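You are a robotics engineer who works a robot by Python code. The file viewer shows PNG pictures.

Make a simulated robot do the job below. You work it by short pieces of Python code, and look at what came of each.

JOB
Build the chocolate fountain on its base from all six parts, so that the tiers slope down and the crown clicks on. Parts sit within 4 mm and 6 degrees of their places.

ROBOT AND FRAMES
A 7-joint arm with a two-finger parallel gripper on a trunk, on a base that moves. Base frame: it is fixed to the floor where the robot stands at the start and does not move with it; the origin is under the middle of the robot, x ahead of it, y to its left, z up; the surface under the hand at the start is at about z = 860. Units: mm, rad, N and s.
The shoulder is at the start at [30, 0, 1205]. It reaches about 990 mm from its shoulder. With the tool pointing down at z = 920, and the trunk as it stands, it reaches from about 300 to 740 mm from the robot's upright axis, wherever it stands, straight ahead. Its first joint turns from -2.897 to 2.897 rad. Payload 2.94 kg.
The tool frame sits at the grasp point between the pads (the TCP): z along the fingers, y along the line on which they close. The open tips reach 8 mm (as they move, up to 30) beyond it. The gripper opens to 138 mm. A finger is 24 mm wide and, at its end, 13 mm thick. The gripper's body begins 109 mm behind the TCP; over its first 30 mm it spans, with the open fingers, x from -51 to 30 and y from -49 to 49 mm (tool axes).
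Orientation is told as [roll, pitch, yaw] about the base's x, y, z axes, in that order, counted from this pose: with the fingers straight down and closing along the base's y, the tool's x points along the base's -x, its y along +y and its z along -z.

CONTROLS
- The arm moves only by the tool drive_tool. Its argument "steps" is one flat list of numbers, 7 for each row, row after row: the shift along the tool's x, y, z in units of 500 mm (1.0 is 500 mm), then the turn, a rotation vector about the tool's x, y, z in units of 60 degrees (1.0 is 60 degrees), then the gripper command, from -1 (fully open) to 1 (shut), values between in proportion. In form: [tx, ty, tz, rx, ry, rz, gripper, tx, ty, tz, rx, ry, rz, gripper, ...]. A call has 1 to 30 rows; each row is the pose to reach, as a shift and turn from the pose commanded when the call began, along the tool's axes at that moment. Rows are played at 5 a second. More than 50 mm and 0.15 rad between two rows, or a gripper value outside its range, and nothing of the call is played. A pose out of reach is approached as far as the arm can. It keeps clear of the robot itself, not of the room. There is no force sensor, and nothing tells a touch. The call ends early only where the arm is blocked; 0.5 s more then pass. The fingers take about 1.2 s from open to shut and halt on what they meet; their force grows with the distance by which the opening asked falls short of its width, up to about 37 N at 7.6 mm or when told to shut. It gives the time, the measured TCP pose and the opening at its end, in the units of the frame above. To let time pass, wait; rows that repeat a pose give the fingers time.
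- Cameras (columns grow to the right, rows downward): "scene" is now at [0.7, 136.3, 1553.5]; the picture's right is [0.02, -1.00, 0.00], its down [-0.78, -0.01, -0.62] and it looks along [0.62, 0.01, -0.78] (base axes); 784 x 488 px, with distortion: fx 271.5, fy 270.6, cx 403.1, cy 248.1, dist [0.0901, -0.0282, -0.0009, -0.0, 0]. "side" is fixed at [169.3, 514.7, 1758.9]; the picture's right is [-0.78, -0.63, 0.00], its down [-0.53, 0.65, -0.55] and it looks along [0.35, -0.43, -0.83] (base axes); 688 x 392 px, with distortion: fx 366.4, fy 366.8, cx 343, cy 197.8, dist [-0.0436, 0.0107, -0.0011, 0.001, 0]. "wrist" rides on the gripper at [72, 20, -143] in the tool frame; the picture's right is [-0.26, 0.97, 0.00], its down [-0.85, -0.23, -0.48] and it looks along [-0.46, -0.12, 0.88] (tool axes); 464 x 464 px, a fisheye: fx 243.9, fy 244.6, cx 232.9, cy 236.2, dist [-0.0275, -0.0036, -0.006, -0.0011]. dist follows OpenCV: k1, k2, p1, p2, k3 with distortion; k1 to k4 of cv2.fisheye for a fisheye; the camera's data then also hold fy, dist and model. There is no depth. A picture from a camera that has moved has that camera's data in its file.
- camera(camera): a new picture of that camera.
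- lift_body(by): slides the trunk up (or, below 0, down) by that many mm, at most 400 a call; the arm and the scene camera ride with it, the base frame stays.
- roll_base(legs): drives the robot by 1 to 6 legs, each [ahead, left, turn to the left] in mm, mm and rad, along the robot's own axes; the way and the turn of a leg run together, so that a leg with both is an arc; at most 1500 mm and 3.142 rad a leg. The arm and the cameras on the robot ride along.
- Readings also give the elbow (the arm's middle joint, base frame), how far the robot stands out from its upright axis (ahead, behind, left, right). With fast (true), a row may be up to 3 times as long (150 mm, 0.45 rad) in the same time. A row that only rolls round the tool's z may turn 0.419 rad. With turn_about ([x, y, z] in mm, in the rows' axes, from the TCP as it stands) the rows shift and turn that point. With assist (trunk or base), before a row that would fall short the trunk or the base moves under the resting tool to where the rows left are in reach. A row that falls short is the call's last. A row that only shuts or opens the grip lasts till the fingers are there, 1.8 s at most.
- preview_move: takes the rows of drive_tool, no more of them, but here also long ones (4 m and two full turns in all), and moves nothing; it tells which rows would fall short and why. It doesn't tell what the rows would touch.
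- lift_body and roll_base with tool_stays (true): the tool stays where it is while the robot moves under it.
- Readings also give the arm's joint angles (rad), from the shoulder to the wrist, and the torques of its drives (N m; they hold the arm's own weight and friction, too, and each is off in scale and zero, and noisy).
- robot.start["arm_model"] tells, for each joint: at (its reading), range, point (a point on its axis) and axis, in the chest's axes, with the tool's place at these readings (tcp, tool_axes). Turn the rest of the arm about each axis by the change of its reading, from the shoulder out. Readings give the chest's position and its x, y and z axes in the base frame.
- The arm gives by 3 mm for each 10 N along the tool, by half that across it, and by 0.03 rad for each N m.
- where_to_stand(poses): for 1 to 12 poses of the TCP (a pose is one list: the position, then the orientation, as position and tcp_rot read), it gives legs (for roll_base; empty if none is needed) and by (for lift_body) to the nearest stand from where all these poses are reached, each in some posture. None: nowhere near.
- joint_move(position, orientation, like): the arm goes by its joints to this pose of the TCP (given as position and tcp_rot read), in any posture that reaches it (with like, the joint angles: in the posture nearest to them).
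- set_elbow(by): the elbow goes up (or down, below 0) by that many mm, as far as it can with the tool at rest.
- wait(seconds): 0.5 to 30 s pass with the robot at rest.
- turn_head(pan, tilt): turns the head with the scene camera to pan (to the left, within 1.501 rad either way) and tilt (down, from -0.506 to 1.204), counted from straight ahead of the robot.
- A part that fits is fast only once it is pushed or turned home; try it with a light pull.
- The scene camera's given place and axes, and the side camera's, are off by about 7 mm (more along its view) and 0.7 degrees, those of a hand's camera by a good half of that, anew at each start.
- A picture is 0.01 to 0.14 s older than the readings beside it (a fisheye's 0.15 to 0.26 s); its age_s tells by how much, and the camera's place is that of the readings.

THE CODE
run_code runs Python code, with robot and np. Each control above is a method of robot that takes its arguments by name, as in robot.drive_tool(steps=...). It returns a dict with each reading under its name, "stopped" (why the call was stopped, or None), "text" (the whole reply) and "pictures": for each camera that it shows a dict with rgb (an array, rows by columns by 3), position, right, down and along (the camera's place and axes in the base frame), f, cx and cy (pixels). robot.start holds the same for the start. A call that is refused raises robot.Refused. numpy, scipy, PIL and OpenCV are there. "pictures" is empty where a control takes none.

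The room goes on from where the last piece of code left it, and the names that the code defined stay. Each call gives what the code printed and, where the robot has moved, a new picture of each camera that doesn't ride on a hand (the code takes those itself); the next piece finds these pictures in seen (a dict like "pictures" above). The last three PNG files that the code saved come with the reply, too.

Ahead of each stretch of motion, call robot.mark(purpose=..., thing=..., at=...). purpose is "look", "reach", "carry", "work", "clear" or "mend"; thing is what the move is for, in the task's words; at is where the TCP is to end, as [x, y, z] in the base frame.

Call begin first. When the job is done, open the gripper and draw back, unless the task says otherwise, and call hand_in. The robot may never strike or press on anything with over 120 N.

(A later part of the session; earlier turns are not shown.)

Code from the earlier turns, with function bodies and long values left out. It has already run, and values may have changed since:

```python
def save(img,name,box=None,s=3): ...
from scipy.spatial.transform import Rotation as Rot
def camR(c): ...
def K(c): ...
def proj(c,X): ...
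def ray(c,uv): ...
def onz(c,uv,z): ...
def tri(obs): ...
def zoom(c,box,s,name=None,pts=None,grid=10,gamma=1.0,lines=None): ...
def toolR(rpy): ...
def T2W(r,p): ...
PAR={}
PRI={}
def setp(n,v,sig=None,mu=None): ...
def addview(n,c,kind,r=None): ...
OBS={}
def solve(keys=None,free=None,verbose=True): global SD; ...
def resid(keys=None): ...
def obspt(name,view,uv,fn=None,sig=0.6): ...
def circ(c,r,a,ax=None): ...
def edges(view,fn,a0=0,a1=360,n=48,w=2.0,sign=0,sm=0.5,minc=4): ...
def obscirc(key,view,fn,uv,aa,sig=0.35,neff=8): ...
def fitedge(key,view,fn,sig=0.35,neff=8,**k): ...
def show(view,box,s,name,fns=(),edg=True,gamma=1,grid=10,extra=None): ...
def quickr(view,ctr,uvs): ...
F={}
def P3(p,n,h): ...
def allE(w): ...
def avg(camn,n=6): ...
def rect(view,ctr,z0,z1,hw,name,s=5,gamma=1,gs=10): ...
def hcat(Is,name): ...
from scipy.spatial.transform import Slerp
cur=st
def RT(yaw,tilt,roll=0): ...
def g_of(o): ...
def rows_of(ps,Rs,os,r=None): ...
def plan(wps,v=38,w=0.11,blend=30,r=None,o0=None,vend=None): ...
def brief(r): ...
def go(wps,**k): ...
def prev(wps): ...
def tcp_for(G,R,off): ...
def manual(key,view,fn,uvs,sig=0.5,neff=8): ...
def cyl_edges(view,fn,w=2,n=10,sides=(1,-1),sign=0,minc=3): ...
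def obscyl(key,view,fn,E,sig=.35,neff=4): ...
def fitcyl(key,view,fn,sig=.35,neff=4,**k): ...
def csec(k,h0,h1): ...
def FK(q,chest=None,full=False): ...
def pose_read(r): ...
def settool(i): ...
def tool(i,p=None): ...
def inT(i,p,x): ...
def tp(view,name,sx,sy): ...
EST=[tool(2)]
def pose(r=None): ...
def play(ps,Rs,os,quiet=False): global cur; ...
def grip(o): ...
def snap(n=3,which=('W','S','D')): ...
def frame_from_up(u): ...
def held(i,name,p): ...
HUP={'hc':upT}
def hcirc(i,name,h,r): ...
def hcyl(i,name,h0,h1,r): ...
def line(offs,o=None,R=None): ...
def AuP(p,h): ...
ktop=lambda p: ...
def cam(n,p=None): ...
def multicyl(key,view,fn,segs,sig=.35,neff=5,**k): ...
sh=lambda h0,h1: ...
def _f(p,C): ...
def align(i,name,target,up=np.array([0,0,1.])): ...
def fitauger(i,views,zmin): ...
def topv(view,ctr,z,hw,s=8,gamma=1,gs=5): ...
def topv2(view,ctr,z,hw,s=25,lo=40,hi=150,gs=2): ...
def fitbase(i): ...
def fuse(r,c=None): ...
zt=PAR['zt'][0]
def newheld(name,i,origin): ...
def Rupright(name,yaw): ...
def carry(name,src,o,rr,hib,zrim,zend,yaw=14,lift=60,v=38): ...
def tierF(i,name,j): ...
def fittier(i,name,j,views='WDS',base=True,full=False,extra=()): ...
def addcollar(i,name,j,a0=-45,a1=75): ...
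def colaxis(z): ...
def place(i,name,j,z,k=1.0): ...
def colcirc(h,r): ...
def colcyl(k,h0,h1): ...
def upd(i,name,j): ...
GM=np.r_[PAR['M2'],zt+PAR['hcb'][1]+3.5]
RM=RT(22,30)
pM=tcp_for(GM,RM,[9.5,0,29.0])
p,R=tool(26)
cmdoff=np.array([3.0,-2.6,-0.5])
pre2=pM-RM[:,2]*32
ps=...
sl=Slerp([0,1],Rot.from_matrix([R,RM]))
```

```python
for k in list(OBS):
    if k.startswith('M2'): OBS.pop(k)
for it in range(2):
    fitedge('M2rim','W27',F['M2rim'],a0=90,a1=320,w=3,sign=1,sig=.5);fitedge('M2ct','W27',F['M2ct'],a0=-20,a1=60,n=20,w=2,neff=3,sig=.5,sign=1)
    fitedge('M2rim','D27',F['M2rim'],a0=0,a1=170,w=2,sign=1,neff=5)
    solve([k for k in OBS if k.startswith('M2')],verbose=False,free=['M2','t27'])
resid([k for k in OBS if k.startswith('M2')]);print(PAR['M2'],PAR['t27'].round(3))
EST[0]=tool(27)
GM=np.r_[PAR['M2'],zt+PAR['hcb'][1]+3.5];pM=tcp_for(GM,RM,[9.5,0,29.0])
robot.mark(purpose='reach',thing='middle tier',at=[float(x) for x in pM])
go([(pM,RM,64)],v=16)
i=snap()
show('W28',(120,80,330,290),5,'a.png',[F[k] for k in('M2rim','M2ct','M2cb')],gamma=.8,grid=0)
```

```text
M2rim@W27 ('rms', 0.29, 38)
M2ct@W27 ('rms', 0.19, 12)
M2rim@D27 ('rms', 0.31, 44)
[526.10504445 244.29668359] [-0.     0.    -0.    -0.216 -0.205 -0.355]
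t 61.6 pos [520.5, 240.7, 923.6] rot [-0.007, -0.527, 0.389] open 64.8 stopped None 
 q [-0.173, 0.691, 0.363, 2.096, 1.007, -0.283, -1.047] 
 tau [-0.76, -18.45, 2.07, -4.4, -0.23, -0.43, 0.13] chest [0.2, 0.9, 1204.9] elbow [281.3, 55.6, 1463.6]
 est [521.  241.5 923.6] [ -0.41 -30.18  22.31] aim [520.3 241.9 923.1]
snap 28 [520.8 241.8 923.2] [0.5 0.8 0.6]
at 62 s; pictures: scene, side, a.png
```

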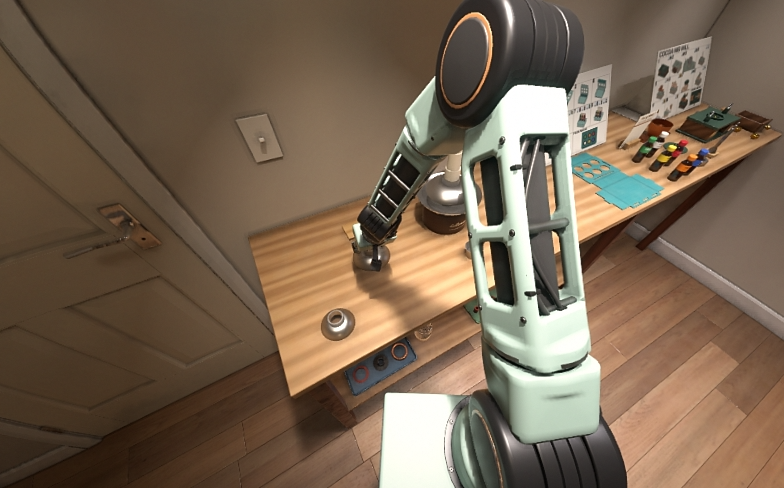

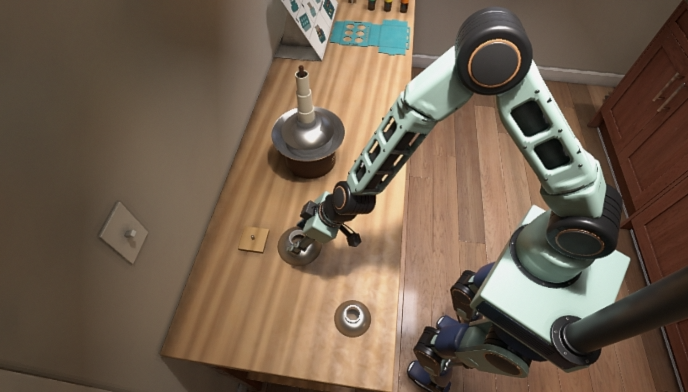

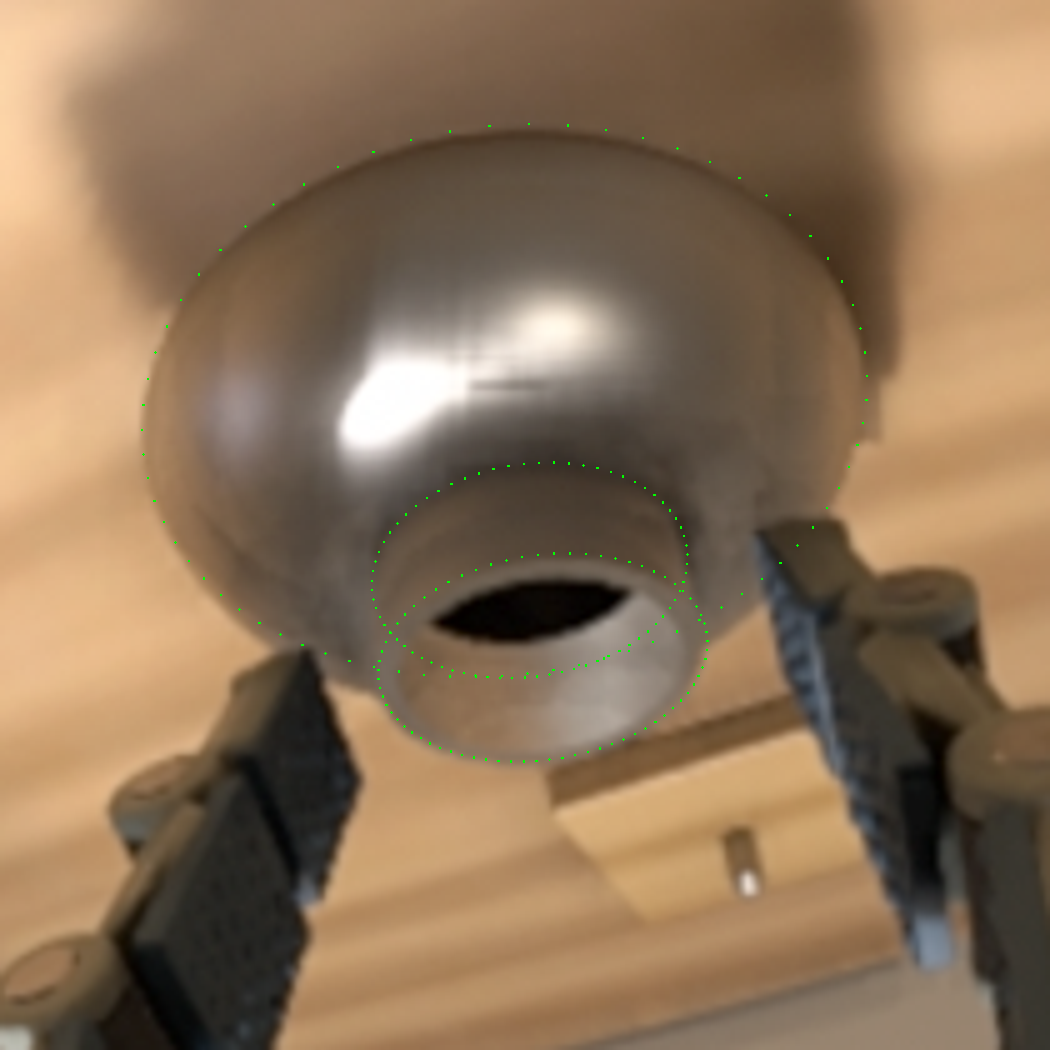

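```python
for it in range(2):
    fitedge('M2rim','W28',F['M2rim'],a0=90,a1=320,w=3,sign=1,sig=.5);fitedge('M2ct','W28',F['M2ct'],a0=-20,a1=60,n=20,w=2,neff=3,sig=.5,sign=1)
    solve([k for k in OBS if k.startswith('M2')],verbose=False,free=['M2','t27','t28'])
GM=np.r_[PAR['M2'],zt+PAR['hcb'][1]+3.5]
p,R=tool(28);EST[0]=(p,R);d=GM-inT(28,PAR,[9.5,0,29]);print(d.round(1))
d=np.clip(d,-2,2)*.7
play([p+d]*3,[R]*3,[57,50,0])
i=snap()
for it in range(2):
    fitedge('M2rim','W29',F['M2rim'],a0=110,a1=300,w=3,sign=1,sig=.5);fitedge('M2ct','W29',F['M2ct'],a0=-20,a1=60,n=20,w=2,neff=3,sig=.5,sign=1)
    solve([k for k in OBS if k.endswith('W29')],verbose=False,free=['t29'])
oM=newheld('hM',29,np.r_[PAR['M2'],zt]);print(oM,HUP['hM'],PAR['t29'].round(3))
show('W29',(120,80,330,290),5,'a.png',[F[k] for k in('M2rim','M2ct','M2cb')],gamma=.8,grid=0)
```

```text
[-0.1  0.1  0.3]
t 62.8 pos [520.5, 240.7, 923.6] rot [-0.007, -0.527, 0.389] open 46.1 stopped None 
 q [-0.173, 0.691, 0.365, 2.096, 1.007, -0.283, -1.047] 
 tau [-0.92, -18.45, 1.82, -4.18, -0.22, -0.3, 0.15] chest [0.2, 0.9, 1204.9] elbow [281.3, 55.6, 1463.6]
 est [520.8 242.1 923.7] [ -0.37 -30.19  22.34] aim [520.4 241.9 923. ]
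snap 29 [520.7 242.2 923.3] [0.3 1.1 0.7]
[26.19016011  0.18818612 58.04421894] [-0.50213978 -0.00484551 -0.8647729 ] [-0.     0.    -0.    -0.231 -0.708 -0.152]
at 63 s; pictures: scene, side, a.png
```

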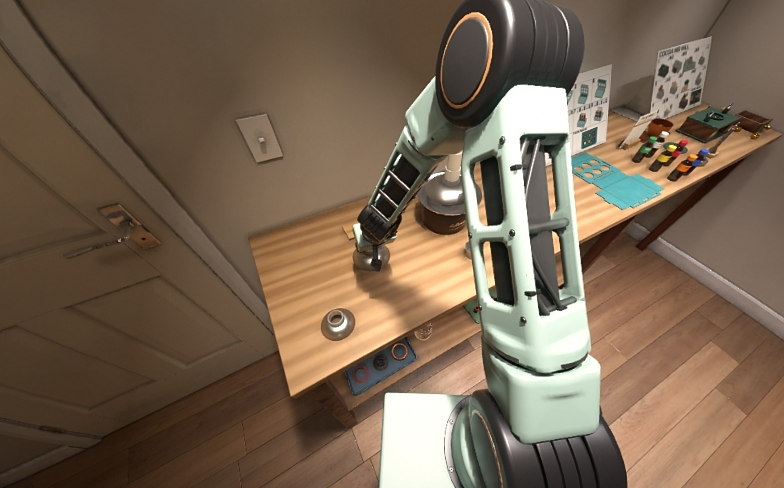

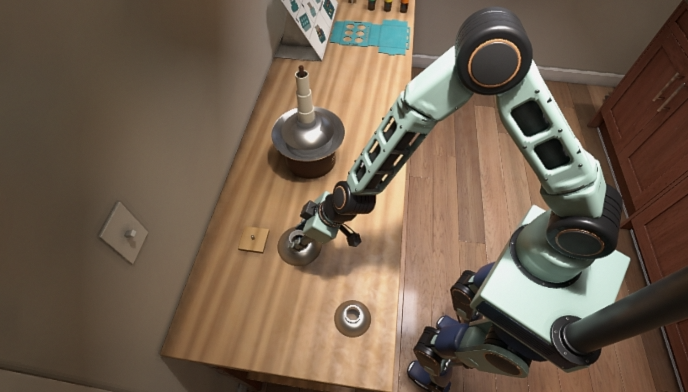

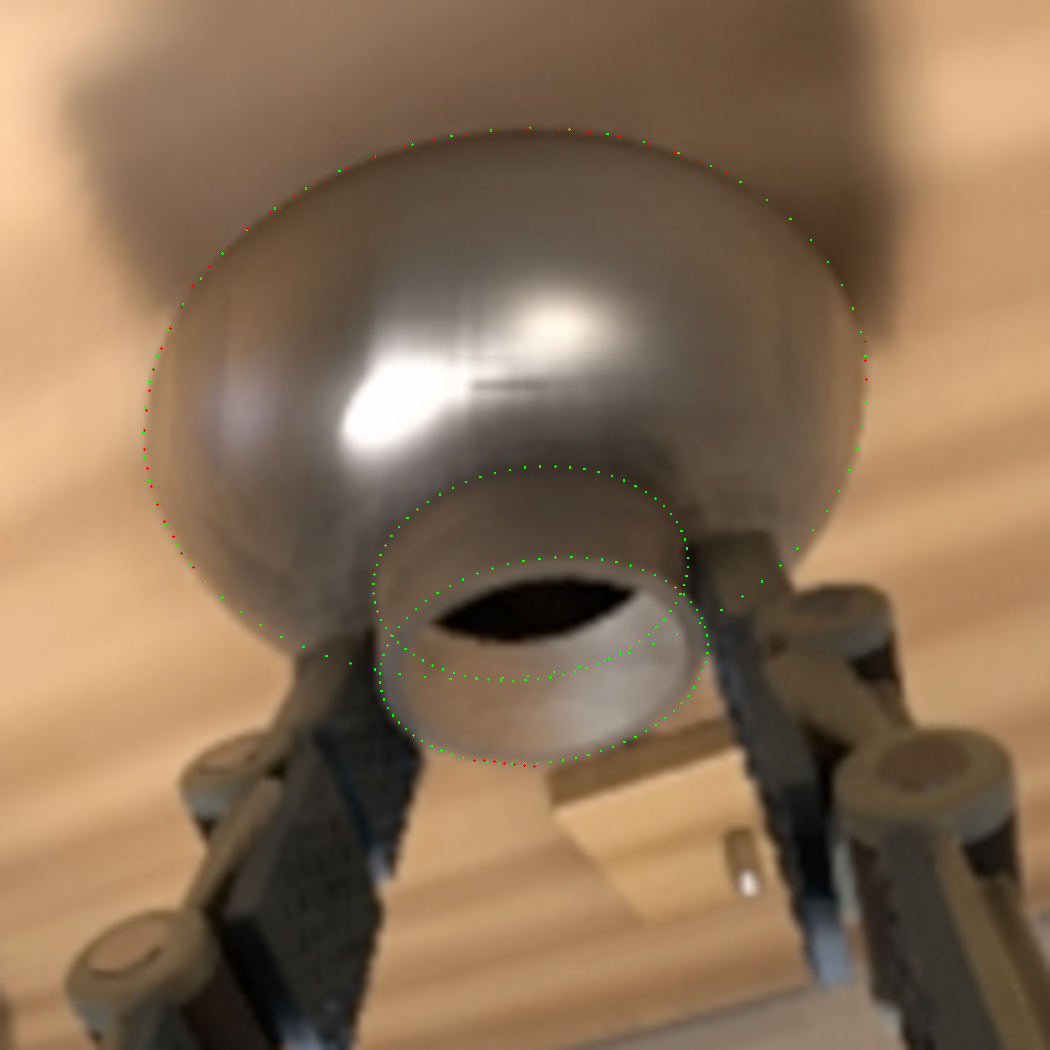

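```python
EST[0]=tool(29)
HUP['hM']=np.array([-0.50214,0,-0.86477]);HUP['hM']/=np.linalg.norm(HUP['hM']);PRI['hM']=(np.r_[oM,0,0],np.array([1,.7,1,.007,.005]))
PAR['hib'][1]=25.5
wps=carry('hM',PAR['M2'],oM,60,25.5,1228,1196,lift=190)
prev(wps)
robot.mark(purpose='carry',thing='middle tier',at=[float(x) for x in tcp_for([*PAR['B'],1074.5-25.5],Rupright('hM',14),oM)])
go(wps,v=36,blend=30)
i=snap()
G=tierF(i,'hM',1)
show('W30',(90,0,340,270),4,'a.png',[G['rim'],upd(i,'hM',1),G['cb'],F['bowl'],F['Ct']],gamma=.8,grid=0)
show('D30',(260,25,350,115),10,'b.png',[G['rim'],G['co']],gamma=.8)
```

```text
every row is in reach
t 67.4 pos [691.5, -1.4, 1233.5] rot [-0.002, -0.522, 0.246] open 46.1 stopped None 
 q [0.812, 0.803, 1.351, 1.368, 2.236, -1.051, -2.89] 
 tau [-1.19, -18.07, 7.0, -6.42, -0.22, 1.09, 0.09] chest [0.2, 0.9, 1205.1] elbow [232.6, -166.7, 1452.7]
 est [ 691.8   -1.5 1233.5] [ -0.15 -29.86  14.07] aim [ 692.8   -1.7 1233.8]
snap 30 [ 691.6   -1.3 1233.3] [0.4 0.2 0.2]
at 67 s; pictures: scene, side, a.png, b.png
```

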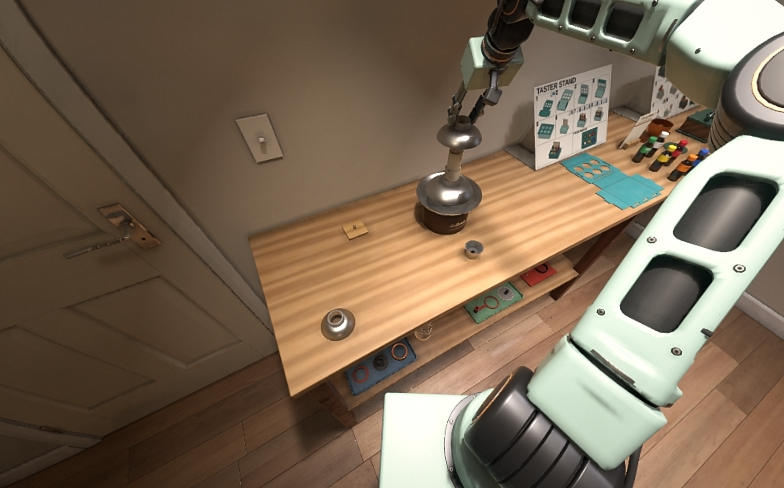

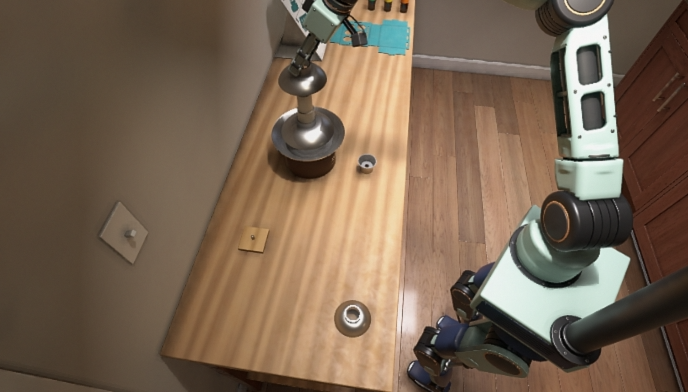

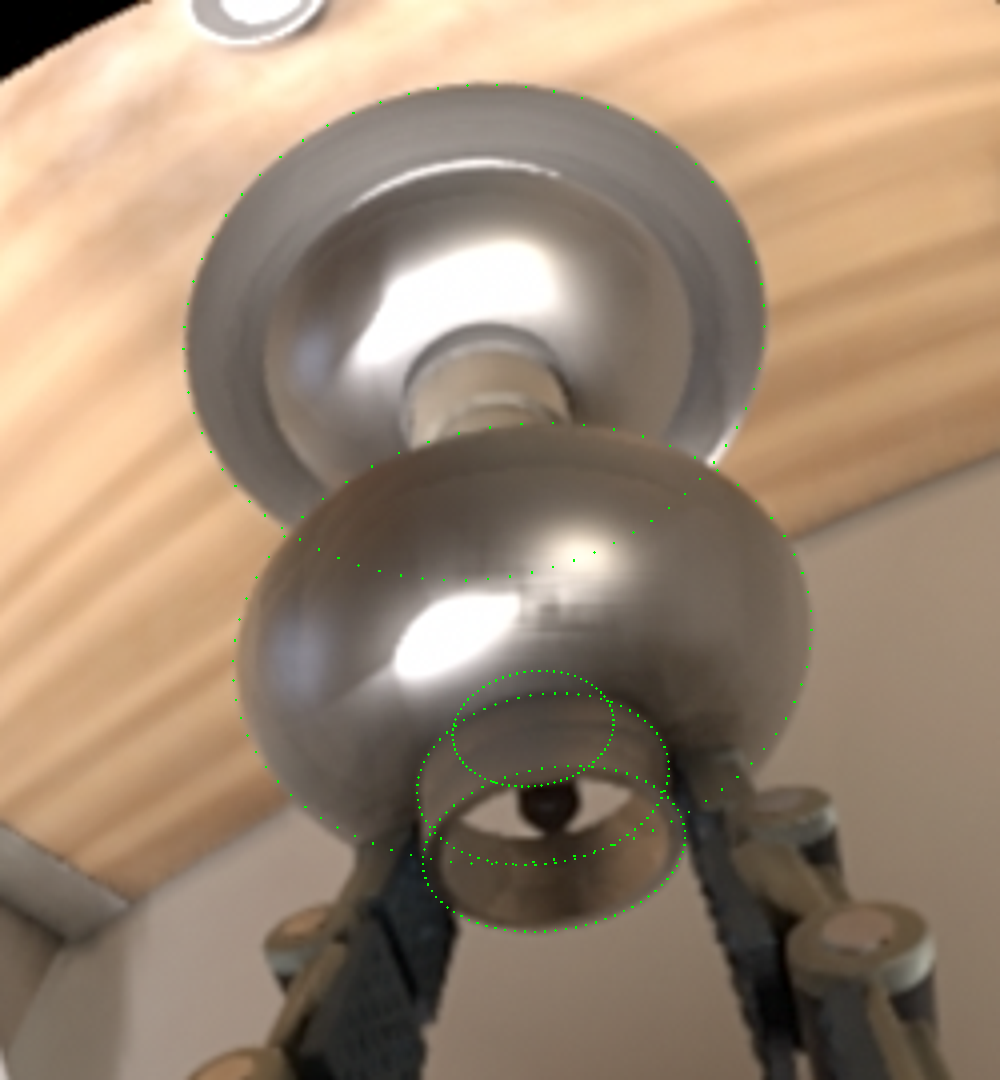

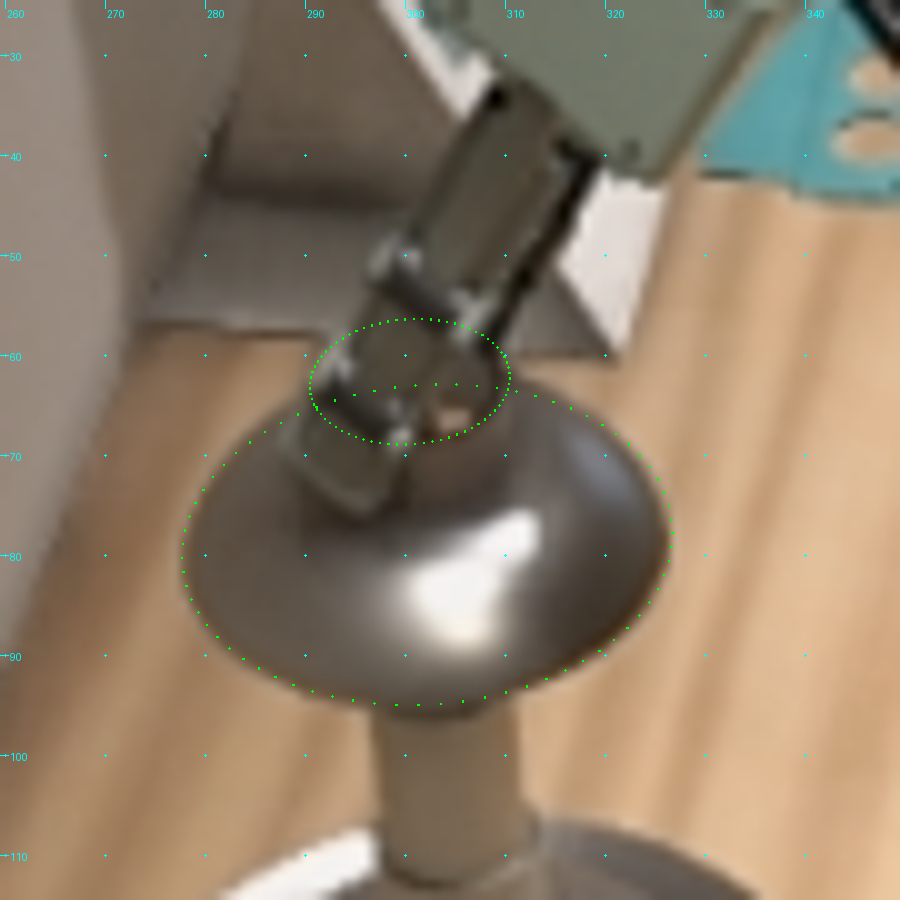

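```python
def fitT(i,name,j,extra=(),bowl=(40,340),wrim=(100,290),free=()):
    G=tierF(i,name,j);v='W%d'%i
    for it in range(2):
        fitedge('hrim',v,G['rim'],a0=wrim[0],a1=wrim[1],w=2,sig=.5)
        fitedge('hrim','D%d'%i,G['rim'],a0=60,a1=230,w=1.2,sig=.4,neff=6);fitedge('hrim','S%d'%i,G['rim'],a0=80,a1=265,w=1.2,sig=.4,neff=6)
        fitedge('bowl',v,F['bowl'],a0=bowl[0],a1=bowl[1],w=2,neff=8,sig=.45)
        for f in extra:f()
        solve([k for k in OBS if '@' in k and k.split('@')[-1][1:]==str(i)]+KEEP.get(name,[]),verbose=False,free=['t%d'%i,name]+list(free))
    ks=[k for k in OBS if '@' in k and k.split('@')[-1][1:]==str(i)];resid(ks);KEEP.setdefault(name,[]).extend(ks)
    o,A=held(i,name,PAR);c=o+A[:,2]*PAR['hib'][j]
    print('collar bottom',c.round(1),'off',(c-colaxis(c[2])).round(1),'axis',A[:,2].round(4),name,PAR[name].round(3),'t',PAR['t%d'%i].round(3));return c,A
KEEP={}
c,A=fitT(30,'hM',1,extra=[lambda:fitedge('hco','W30',upd(30,'hM',1),a0=-45,a1=75,n=30,w=2,neff=4,sig=.5,sign=1)],bowl=(70,320))
EST[0]=tool(30);p,R=pose()
p1,R1=place(30,'hM',1,1136,.7);print((p1-p).round(1))
prev([(p1,R1,0),(p1-[0,0,63],R1,0)])
fr=np.cumsum([.4,.8,1,1,.8,.4]);fr/=fr[-1]
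play([np.r_[p1[:2],p[2]+(p1[2]-p[2])*f] for f in fr],[R1]*6,[0]*6)
i=snap()
G=tierF(i,'hM',1)
show('W31',(90,0,340,370),3,'a.png',[G['rim'],upd(i,'hM',1),F['bowl'],F['Ct']],gamma=.8,grid=0)
show('W31',(180,170,290,300),8,'b.png',[upd(i,'hM',1),F['Ct']],gamma=.7)
```

```text
hrim@W30 ('rms', 0.28, 45)
hrim@D30 ('rms', 0.21, 42)
hrim@S30 ('rms', 0.29, 42)
bowl@W30 ('rms', 0.26, 46)
hco@W30 ('rms', 0.17, 30)
collar bottom [6.9850e+02 2.0000e-01 1.1938e+03] off [-0.5  0.2  0. ] axis [-7.0e-04  3.5e-03  1.0e+00] hM [ 2.5880e+01  4.2300e-01  5.9348e+01 -4.0000e-03 -0.0000e+00] t [-0.001 -0.001 -0.     0.068 -0.518 -0.629]
[  0.4  -0.3 -57.8]
every row is in reach
t 68.9 pos [694.8, -1.5, 1176.4] rot [0.005, -0.524, 0.241] open 46.1 stopped None 
 q [0.822, 0.852, 1.302, 1.471, 2.169, -0.932, -2.831] 
 tau [-0.64, -19.08, 7.77, -6.12, -0.23, 1.14, 0.11] chest [0.3, 0.8, 1205.1] elbow [242.7, -180.1, 1434.7]
 est [ 694.7   -1.6 1176.3] [  0.28 -30.01  13.83] aim [ 692.1   -2.1 1174.8]
snap 31 [ 694.4   -1.7 1176. ] [0.4 0.2 0.4]
at 69 s; pictures: scene, side, a.png, b.png
```

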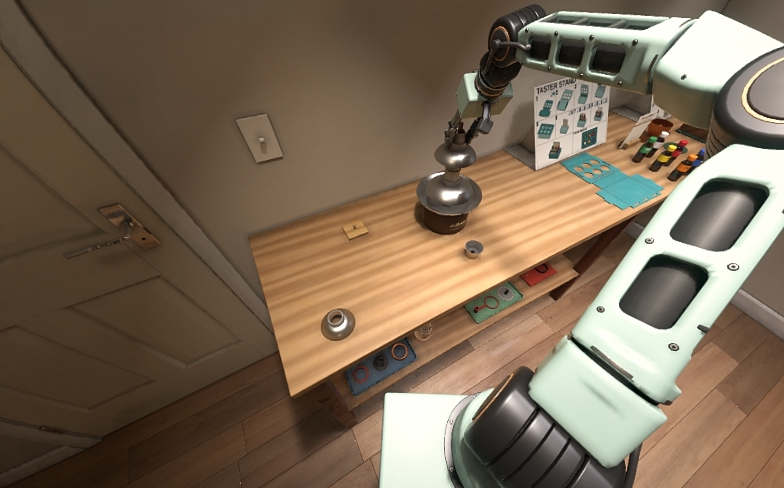

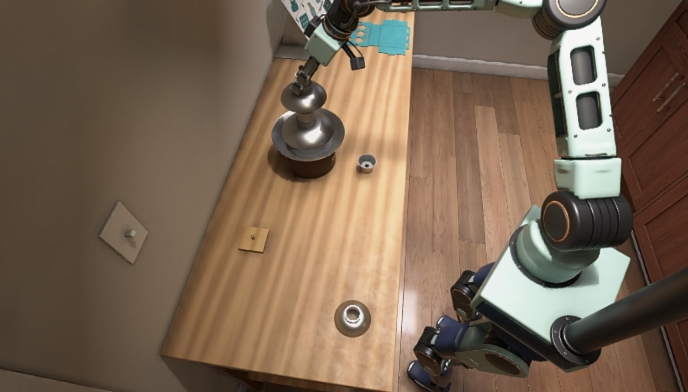

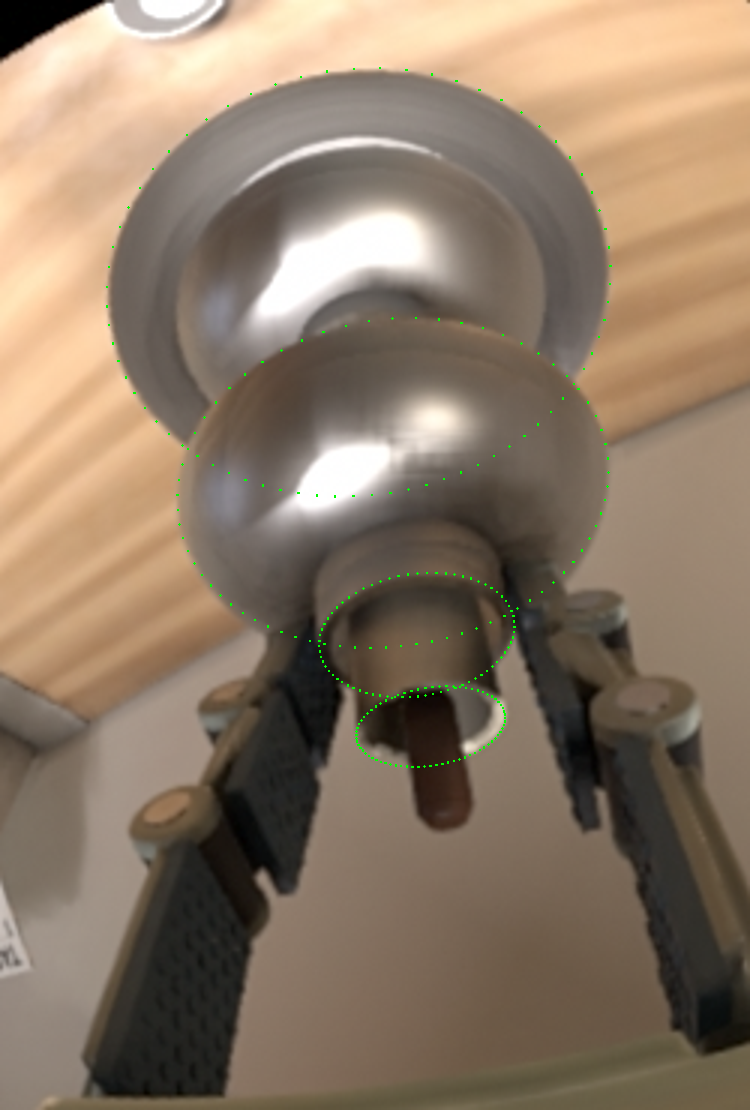

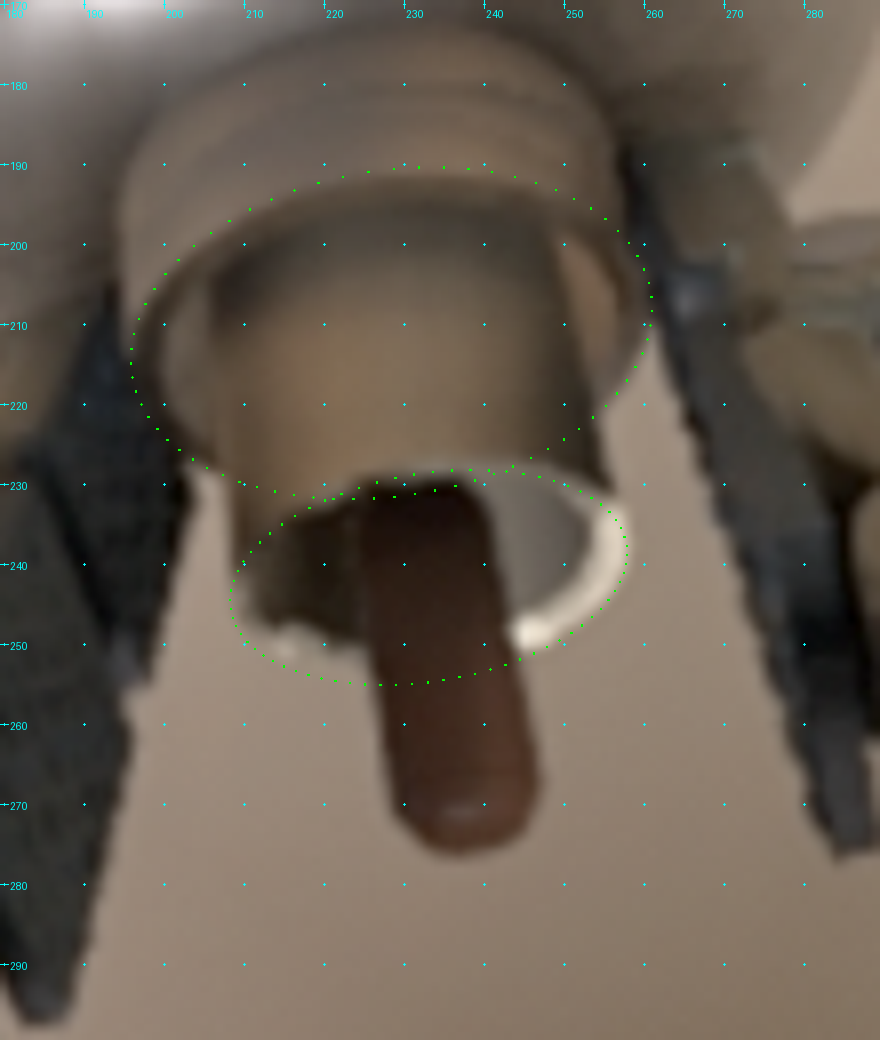

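```python
setp('cott',[15.2],.7)
F['Ctt']=lambda p:(p['Ct'],p['cott'][0])
ex=[lambda:fitcyl('Cc','W31',colcyl(3,212,230),w=2,n=6,neff=3),
    lambda:manual('Ctt','W31',F['Ctt'],[(215,234.3),(222,230.6),(230,228),(240,227.3),(249,228.8),(257.3,235),(256,244),(248,250),(217,252.6)],.6,5),
    lambda:manual('hco','W31',upd(31,'hM',1),[(203,201.5),(211,196.2),(220,193),(232,191.2),(244,192.2),(253,196.5)],.6,4)]
c,A=fitT(31,'hM',1,extra=ex,bowl=(85,310),free=['t30','cott','cot'])
show('W31',(180,170,290,300),8,'b.png',[upd(31,'hM',1),F['Ctt']],gamma=.7)
```

```text
hrim@W31 ('rms', 0.43, 45)
hrim@D31 ('rms', 0.31, 43)
hrim@S31 ('rms', 0.3, 40)
bowl@W31 ('rms', 0.36, 48)
Cc@W31 ('rms', 0.32, 10)
Ctt@W31 ('rms', 0.31, 9)
hco@W31 ('rms', 0.46, 6)
collar bottom [7.006e+02 4.000e-01 1.138e+03] off [1.6 0.3 0. ] axis [ 0.0019 -0.005   1.    ] hM [ 2.5846e+01  4.1500e-01  5.9309e+01 -3.0000e-03 -1.0000e-03] t [ 0.001  0.001  0.    -0.675 -0.245  0.804]
at 69 s; pictures: b.png
```

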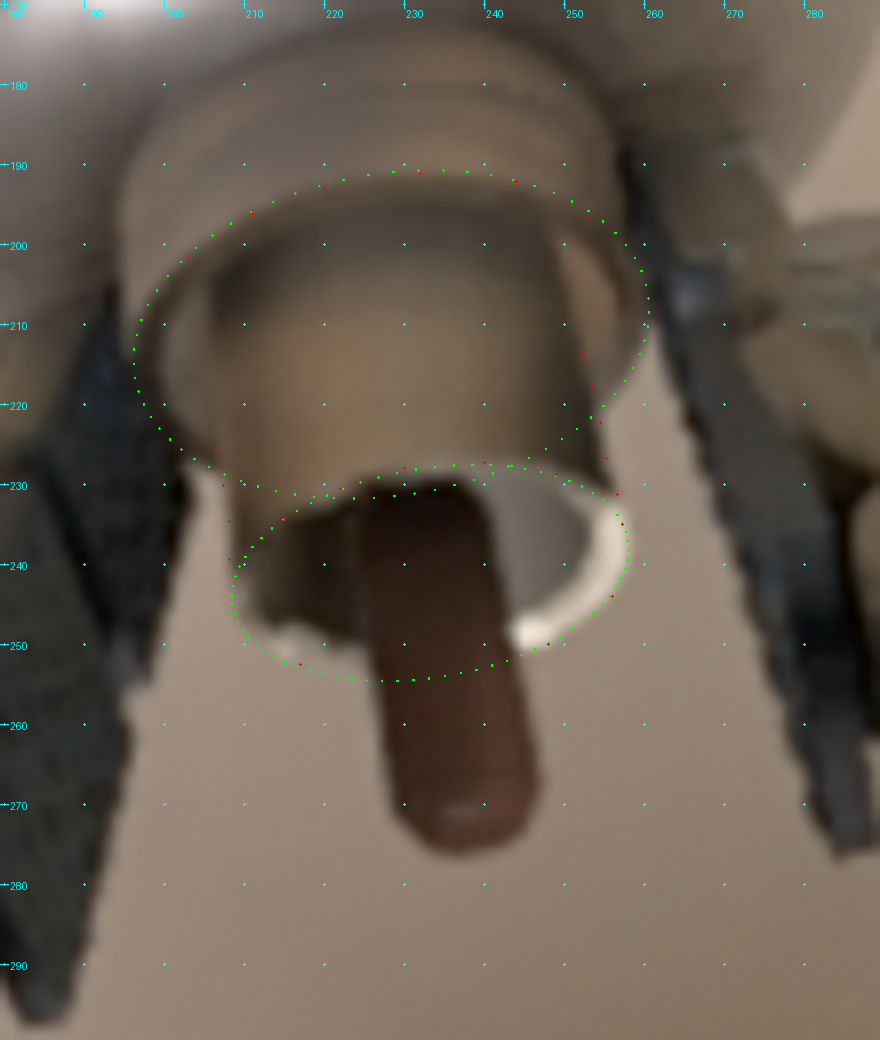

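```python
EST[0]=tool(31);p,R=pose()
p1,R1=place(31,'hM',1,c[2],.6);print((p1-p).round(1))
play([p1-[0,0,z] for z in(2,5,8,11,14)],[R1]*5,[0]*5)
```

```text
[-1.7 -0.2 -0. ]
t 70.2 pos [693.0, -2.6, 1162.7] rot [0.007, -0.524, 0.242] open 46.1 stopped None 
 q [0.827, 0.86, 1.29, 1.501, 2.152, -0.902, -2.813] 
 tau [-0.56, -18.86, 7.59, -5.9, -0.3, 1.2, 0.15] chest [0.3, 0.9, 1205.1] elbow [244.4, -180.7, 1432.7]
 est [ 692.9   -1.9 1162.7] [  0.38 -30.02  13.85] aim [ 692.1   -2.2 1162.8]
at 70 s; pictures: scene, side
```

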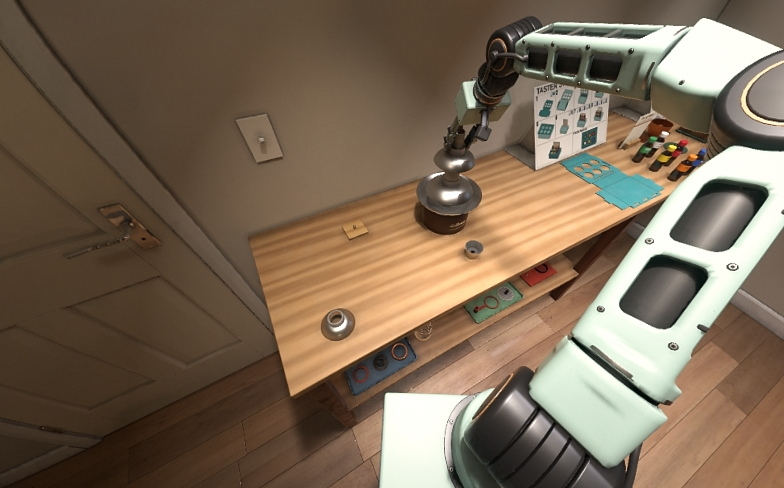

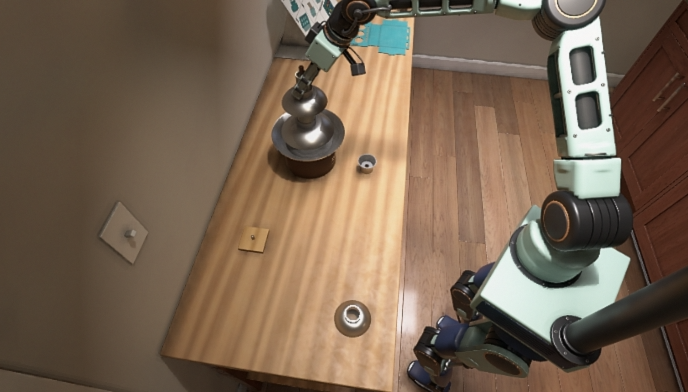

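```python
line([[-0.2,0,-z] for z in(5,14,24,34,42,47.5,51.5)])
i=snap()
G=tierF(i,'hM',1)
o,A=held(i,'hM',PAR);print((o+A[:,2]*25.5).round(1),A[:,2].round(3),'step',F['Cs1'](PAR)[0].round(1))
show('W32',(60,0,360,380),3,'a.png',[G['rim'],upd(i,'hM',1),F['bowl'],F['Ct'],F['Cs2']],gamma=.8,grid=0)
```

```text
t 71.9 pos [692.2, -1.9, 1114.4] rot [0.001, -0.528, 0.244] open 46.1 stopped None 
 q [0.806, 0.878, 1.201, 1.573, 2.1, -0.785, -2.758] 
 tau [-1.0, -15.49, 4.57, -3.39, -0.06, 0.3, 0.21] chest [0.5, -1.0, 1205.5] elbow [250.9, -183.9, 1425.8]
 est [ 692.8   -1.9 1115.1] [  0.04 -30.32  13.99] aim [ 692.7   -1.9 1111.2]
snap 32 [ 692.1   -1.4 1114.6] [1.2 0.7 0.8]
[6.9920e+02 8.0000e-01 1.0759e+03] [-0.006 -0.002  1.   ] step [6.9880e+02 1.0000e-01 1.0741e+03]
at 72 s; pictures: scene, side, a.png
```

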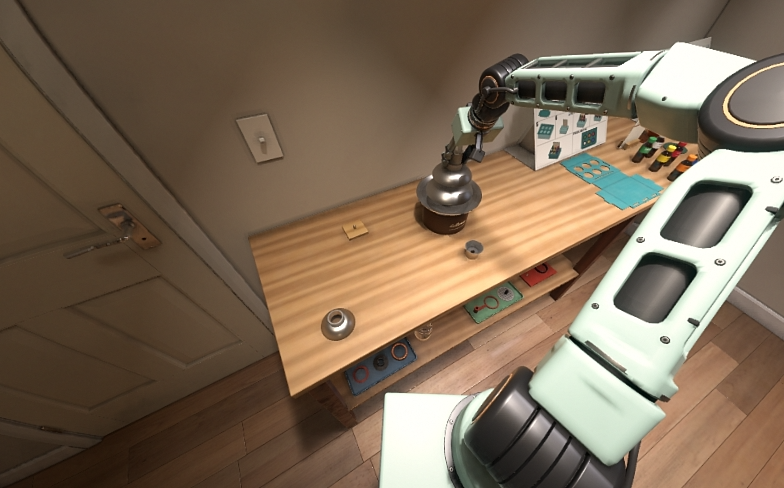

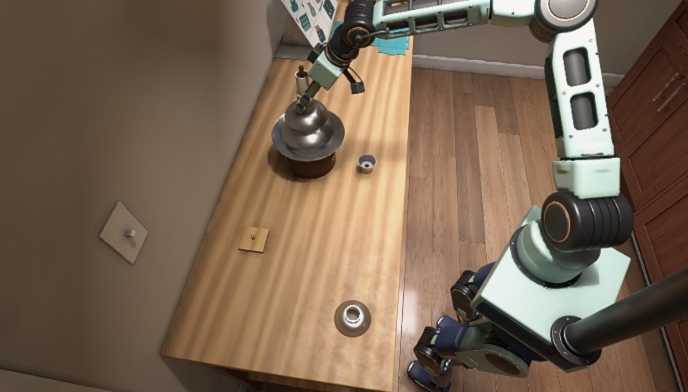

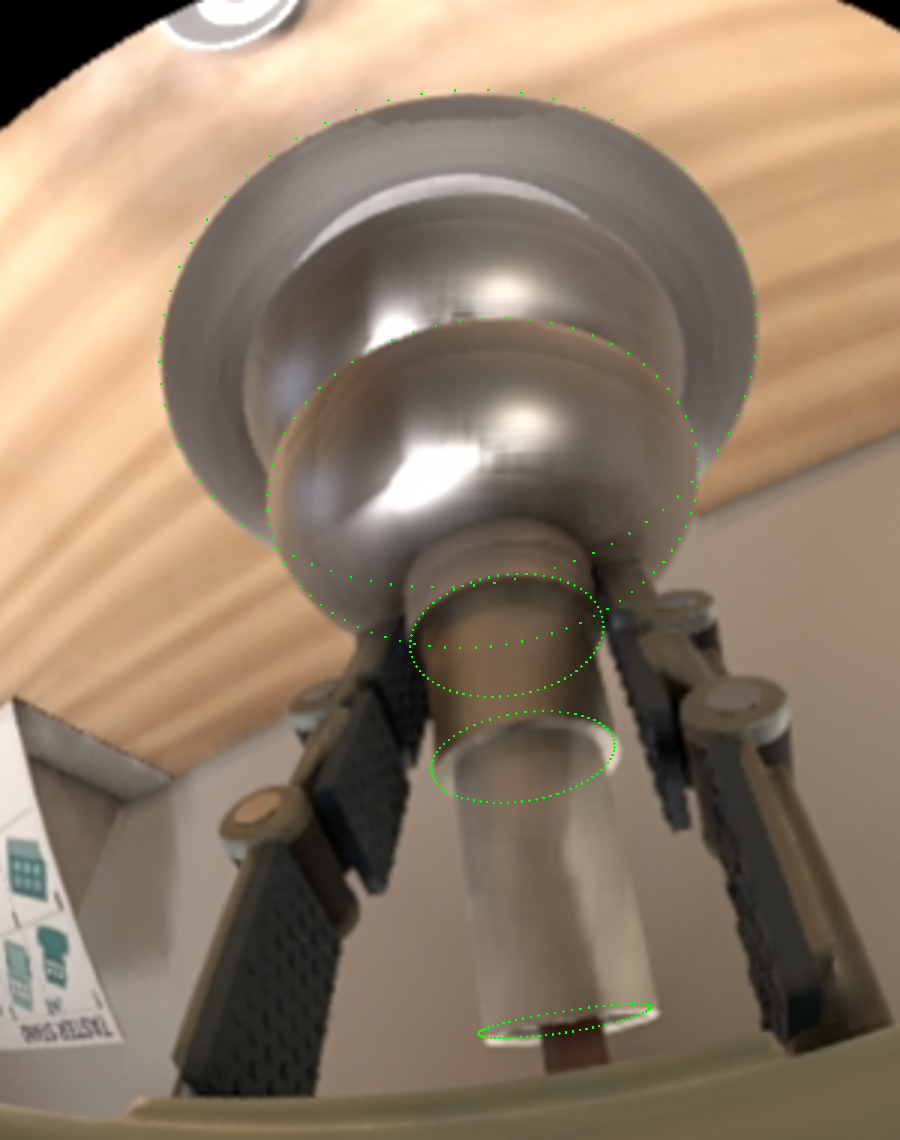

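```python
p,R=pose();hd=R[:,2].copy();hd[2]=0;hd/=np.linalg.norm(hd);back=p-hd*68+[0,0,42]
PAR['hcb'][2]=26.7;PAR['hts'][2]=43.2;PAR['hib'][2]=22;PAR['cot'][2]=19
RS=RT(62,30);GS=np.r_[PAR['Sm'],zt+26.7+3.5];pS=tcp_for(GS,RS,[9.5,0,29.2]);preS=pS-RS[:,2]*60
wps=[(preS+[40,-35,45],RT(58,30),68),(preS,RS,68)]
prev([(back,R,68)]+wps+[(pS,RS,60)]);print(back,preS)
robot.mark(purpose='clear',thing='middle tier',at=[float(x) for x in back])
ps,Rs,os=plan([(back,R,68)],v=30,o0=68)
play([p+[0,0,2.5],p+[0,0,3.5]]+list(ps+[0,0,3.5]),[R,R]+Rs,[58,68]+list(os))
robot.mark(purpose='reach',thing='small tier',at=[float(x) for x in pS])
go(wps,v=40,blend=50)
i=snap()
F['Sct']=lambda p:(P3(p,'Sm',p['hts'][2]),p['cot'][2])
show('W33',(0,0,464,464),2,'a.png',[F['Smrim'],F['Sct']],grid=0)
```

```text
would fall short: row 2, 3, 4 (row 2: joint 4 at its end (1 is at the shoulder); short by 36.0 mm and 0.07 rad; another posture of the arm reaches the last pose; with assist the robot looks for a place from which the rows are in reach)
[ 626.09052477  -17.91649331 1156.64773893] [279.23886999 276.820484   971.98408044]
t 74.0 pos [625.8, -18.5, 1156.9] rot [-0.005, -0.531, 0.243] open 68.6 stopped None 
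 q [1.051, 0.744, 1.372, 1.772, 2.185, -0.785, -2.77] 
 tau [-1.01, -14.24, 6.83, -6.19, -0.18, 0.95, 0.11] chest [-1.2, -0.7, 1205.3] elbow [181.9, -199.0, 1466.3]
 est [ 625.7  -19.1 1157.1] [ -0.18 -30.39  13.92] aim [ 626.1  -17.9 1160.1]
t 76.7 pos [342.2, 223.5, 1028.3] rot [0.009, -0.521, 0.955] open 68.6 stopped None 
 q [0.784, 0.346, 1.323, 2.562, 1.871, -0.086, -2.403] 
 tau [-0.78, -7.12, 2.4, -4.93, -0.08, 0.82, 0.1] chest [-1.2, -1.0, 1205.1] elbow [148.1, -68.6, 1536.0]
 est [ 341.8  223.5 1028.5] [  0.53 -29.83  54.67] aim [279.2 276.8 972. ]
snap 33 [ 341.5  223.4 1027.8] [0.5 0.1 1. ]
at 77 s; pictures: scene, side, a.png
```

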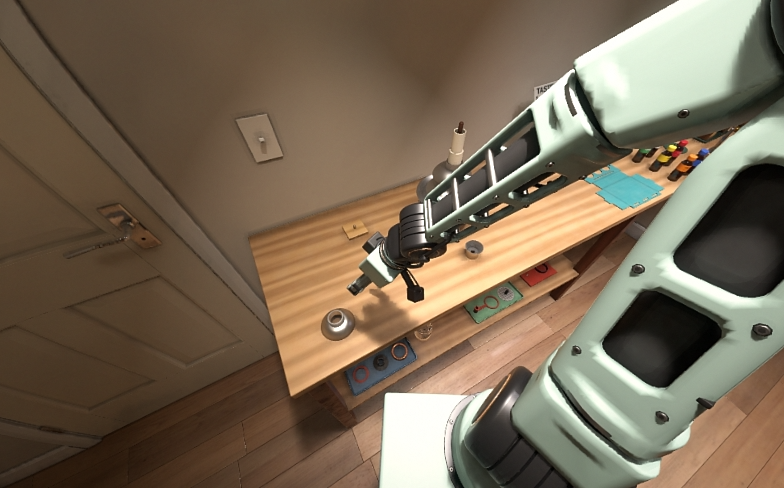

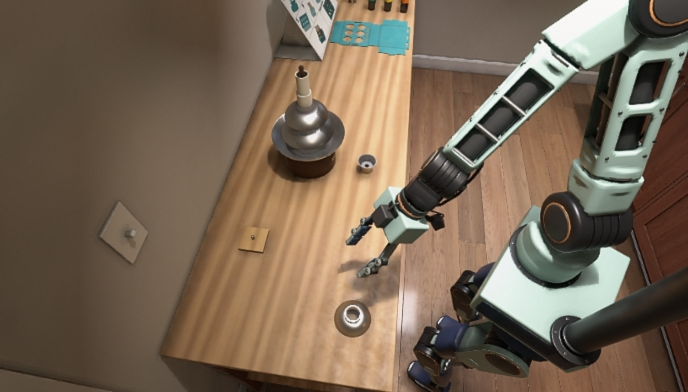

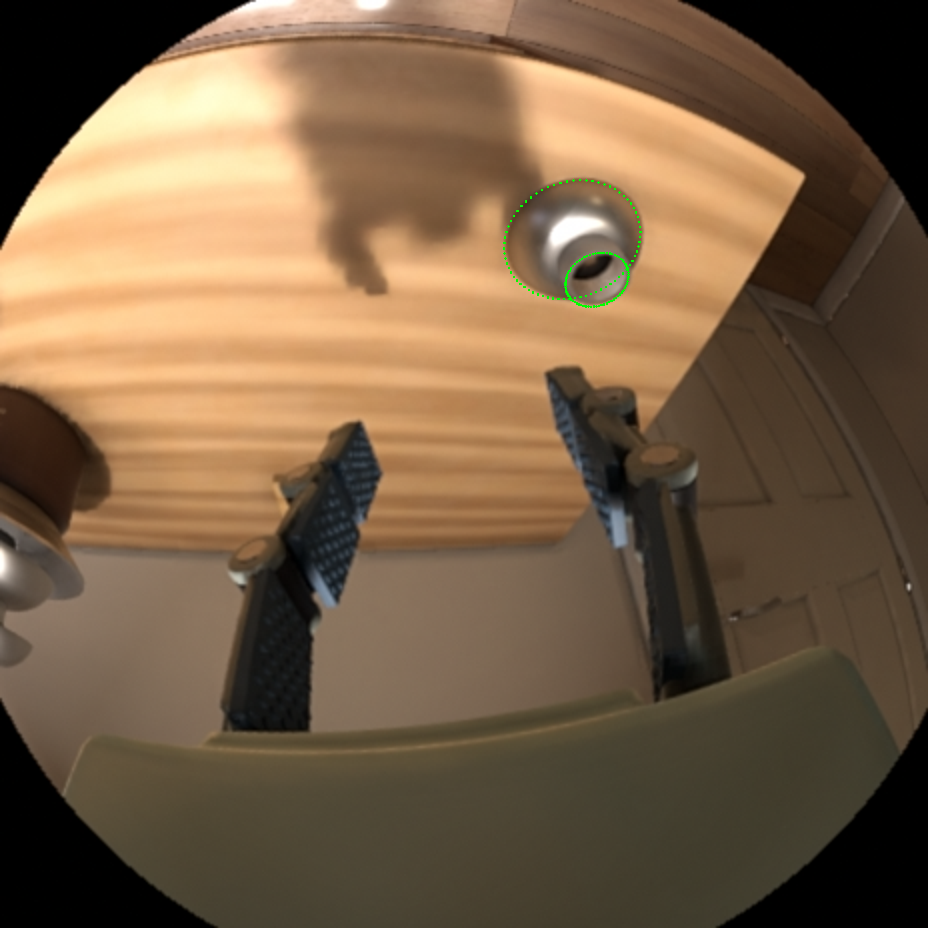

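```python
RS=RT(16,22);GS=np.r_[PAR['Sm'],zt+26.7+3.5];pS=tcp_for(GS,RS,[8,0,29.2]);preS=pS-RS[:,2]*55
wps=[(preS,RS,66)]
ps,Rs,os=plan(wps,v=30,w=.1)
print(len(ps));prev(list(zip(ps,Rs,os))+[(pS,RS,60)])
def wristd(p,R): return np.linalg.norm(p-R[:,2]*272-[30,0,1205])
print([round(wristd(a,b)) for a,b in zip(ps,Rs)],round(wristd(*pose())),round(wristd(pS,RS)))
for it in range(2):
    fitedge('Smrim','W33',F['Smrim'],a0=60,a1=340,w=2,sig=.5,sign=1);fitedge('Smrim','D33',F['Smrim'],w=1.5,sign=1);fitedge('Sct','W33',F['Sct'],a0=30,a1=130,n=20,w=2,neff=3,sig=.5,sign=1)
    solve([k for k in OBS if k.startswith('Sm') or k.startswith('Sct') or k.startswith('Stop')],verbose=False,free=['Sm','t33'])
print(PAR['Sm'],PAR['t33'].round(3));resid([k for k in OBS if k.endswith('33')])
show('W33',(240,75,335,165),10,'a.png',[F['Smrim'],F['Sct'],F['Smcb'],F['Smib']],grid=0,gamma=.8)
```

```text
9
would fall short: row 2, 3, 6, 7, 8, 9 (row 2: joint 4 at its end (1 is at the shoulder); short by 8.0 mm and 0.035 rad; another posture of the arm reaches the last pose; with assist the robot looks for a place from which the rows are in reach)
[265, 262, 261, 265, 272, 282, 295, 306, 311] 267 327
[296.1671624  308.89756718] [-0.000e+00 -1.000e-03 -1.000e-03  1.212e+00  1.990e-01 -1.520e-01]
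Smrim@W33 ('rms', 0.48, 41)
Smrim@D33 ('rms', 0.11, 48)
Sct@W33 ('rms', 0.14, 20)
at 77 s; pictures: scene, side, a.png
```

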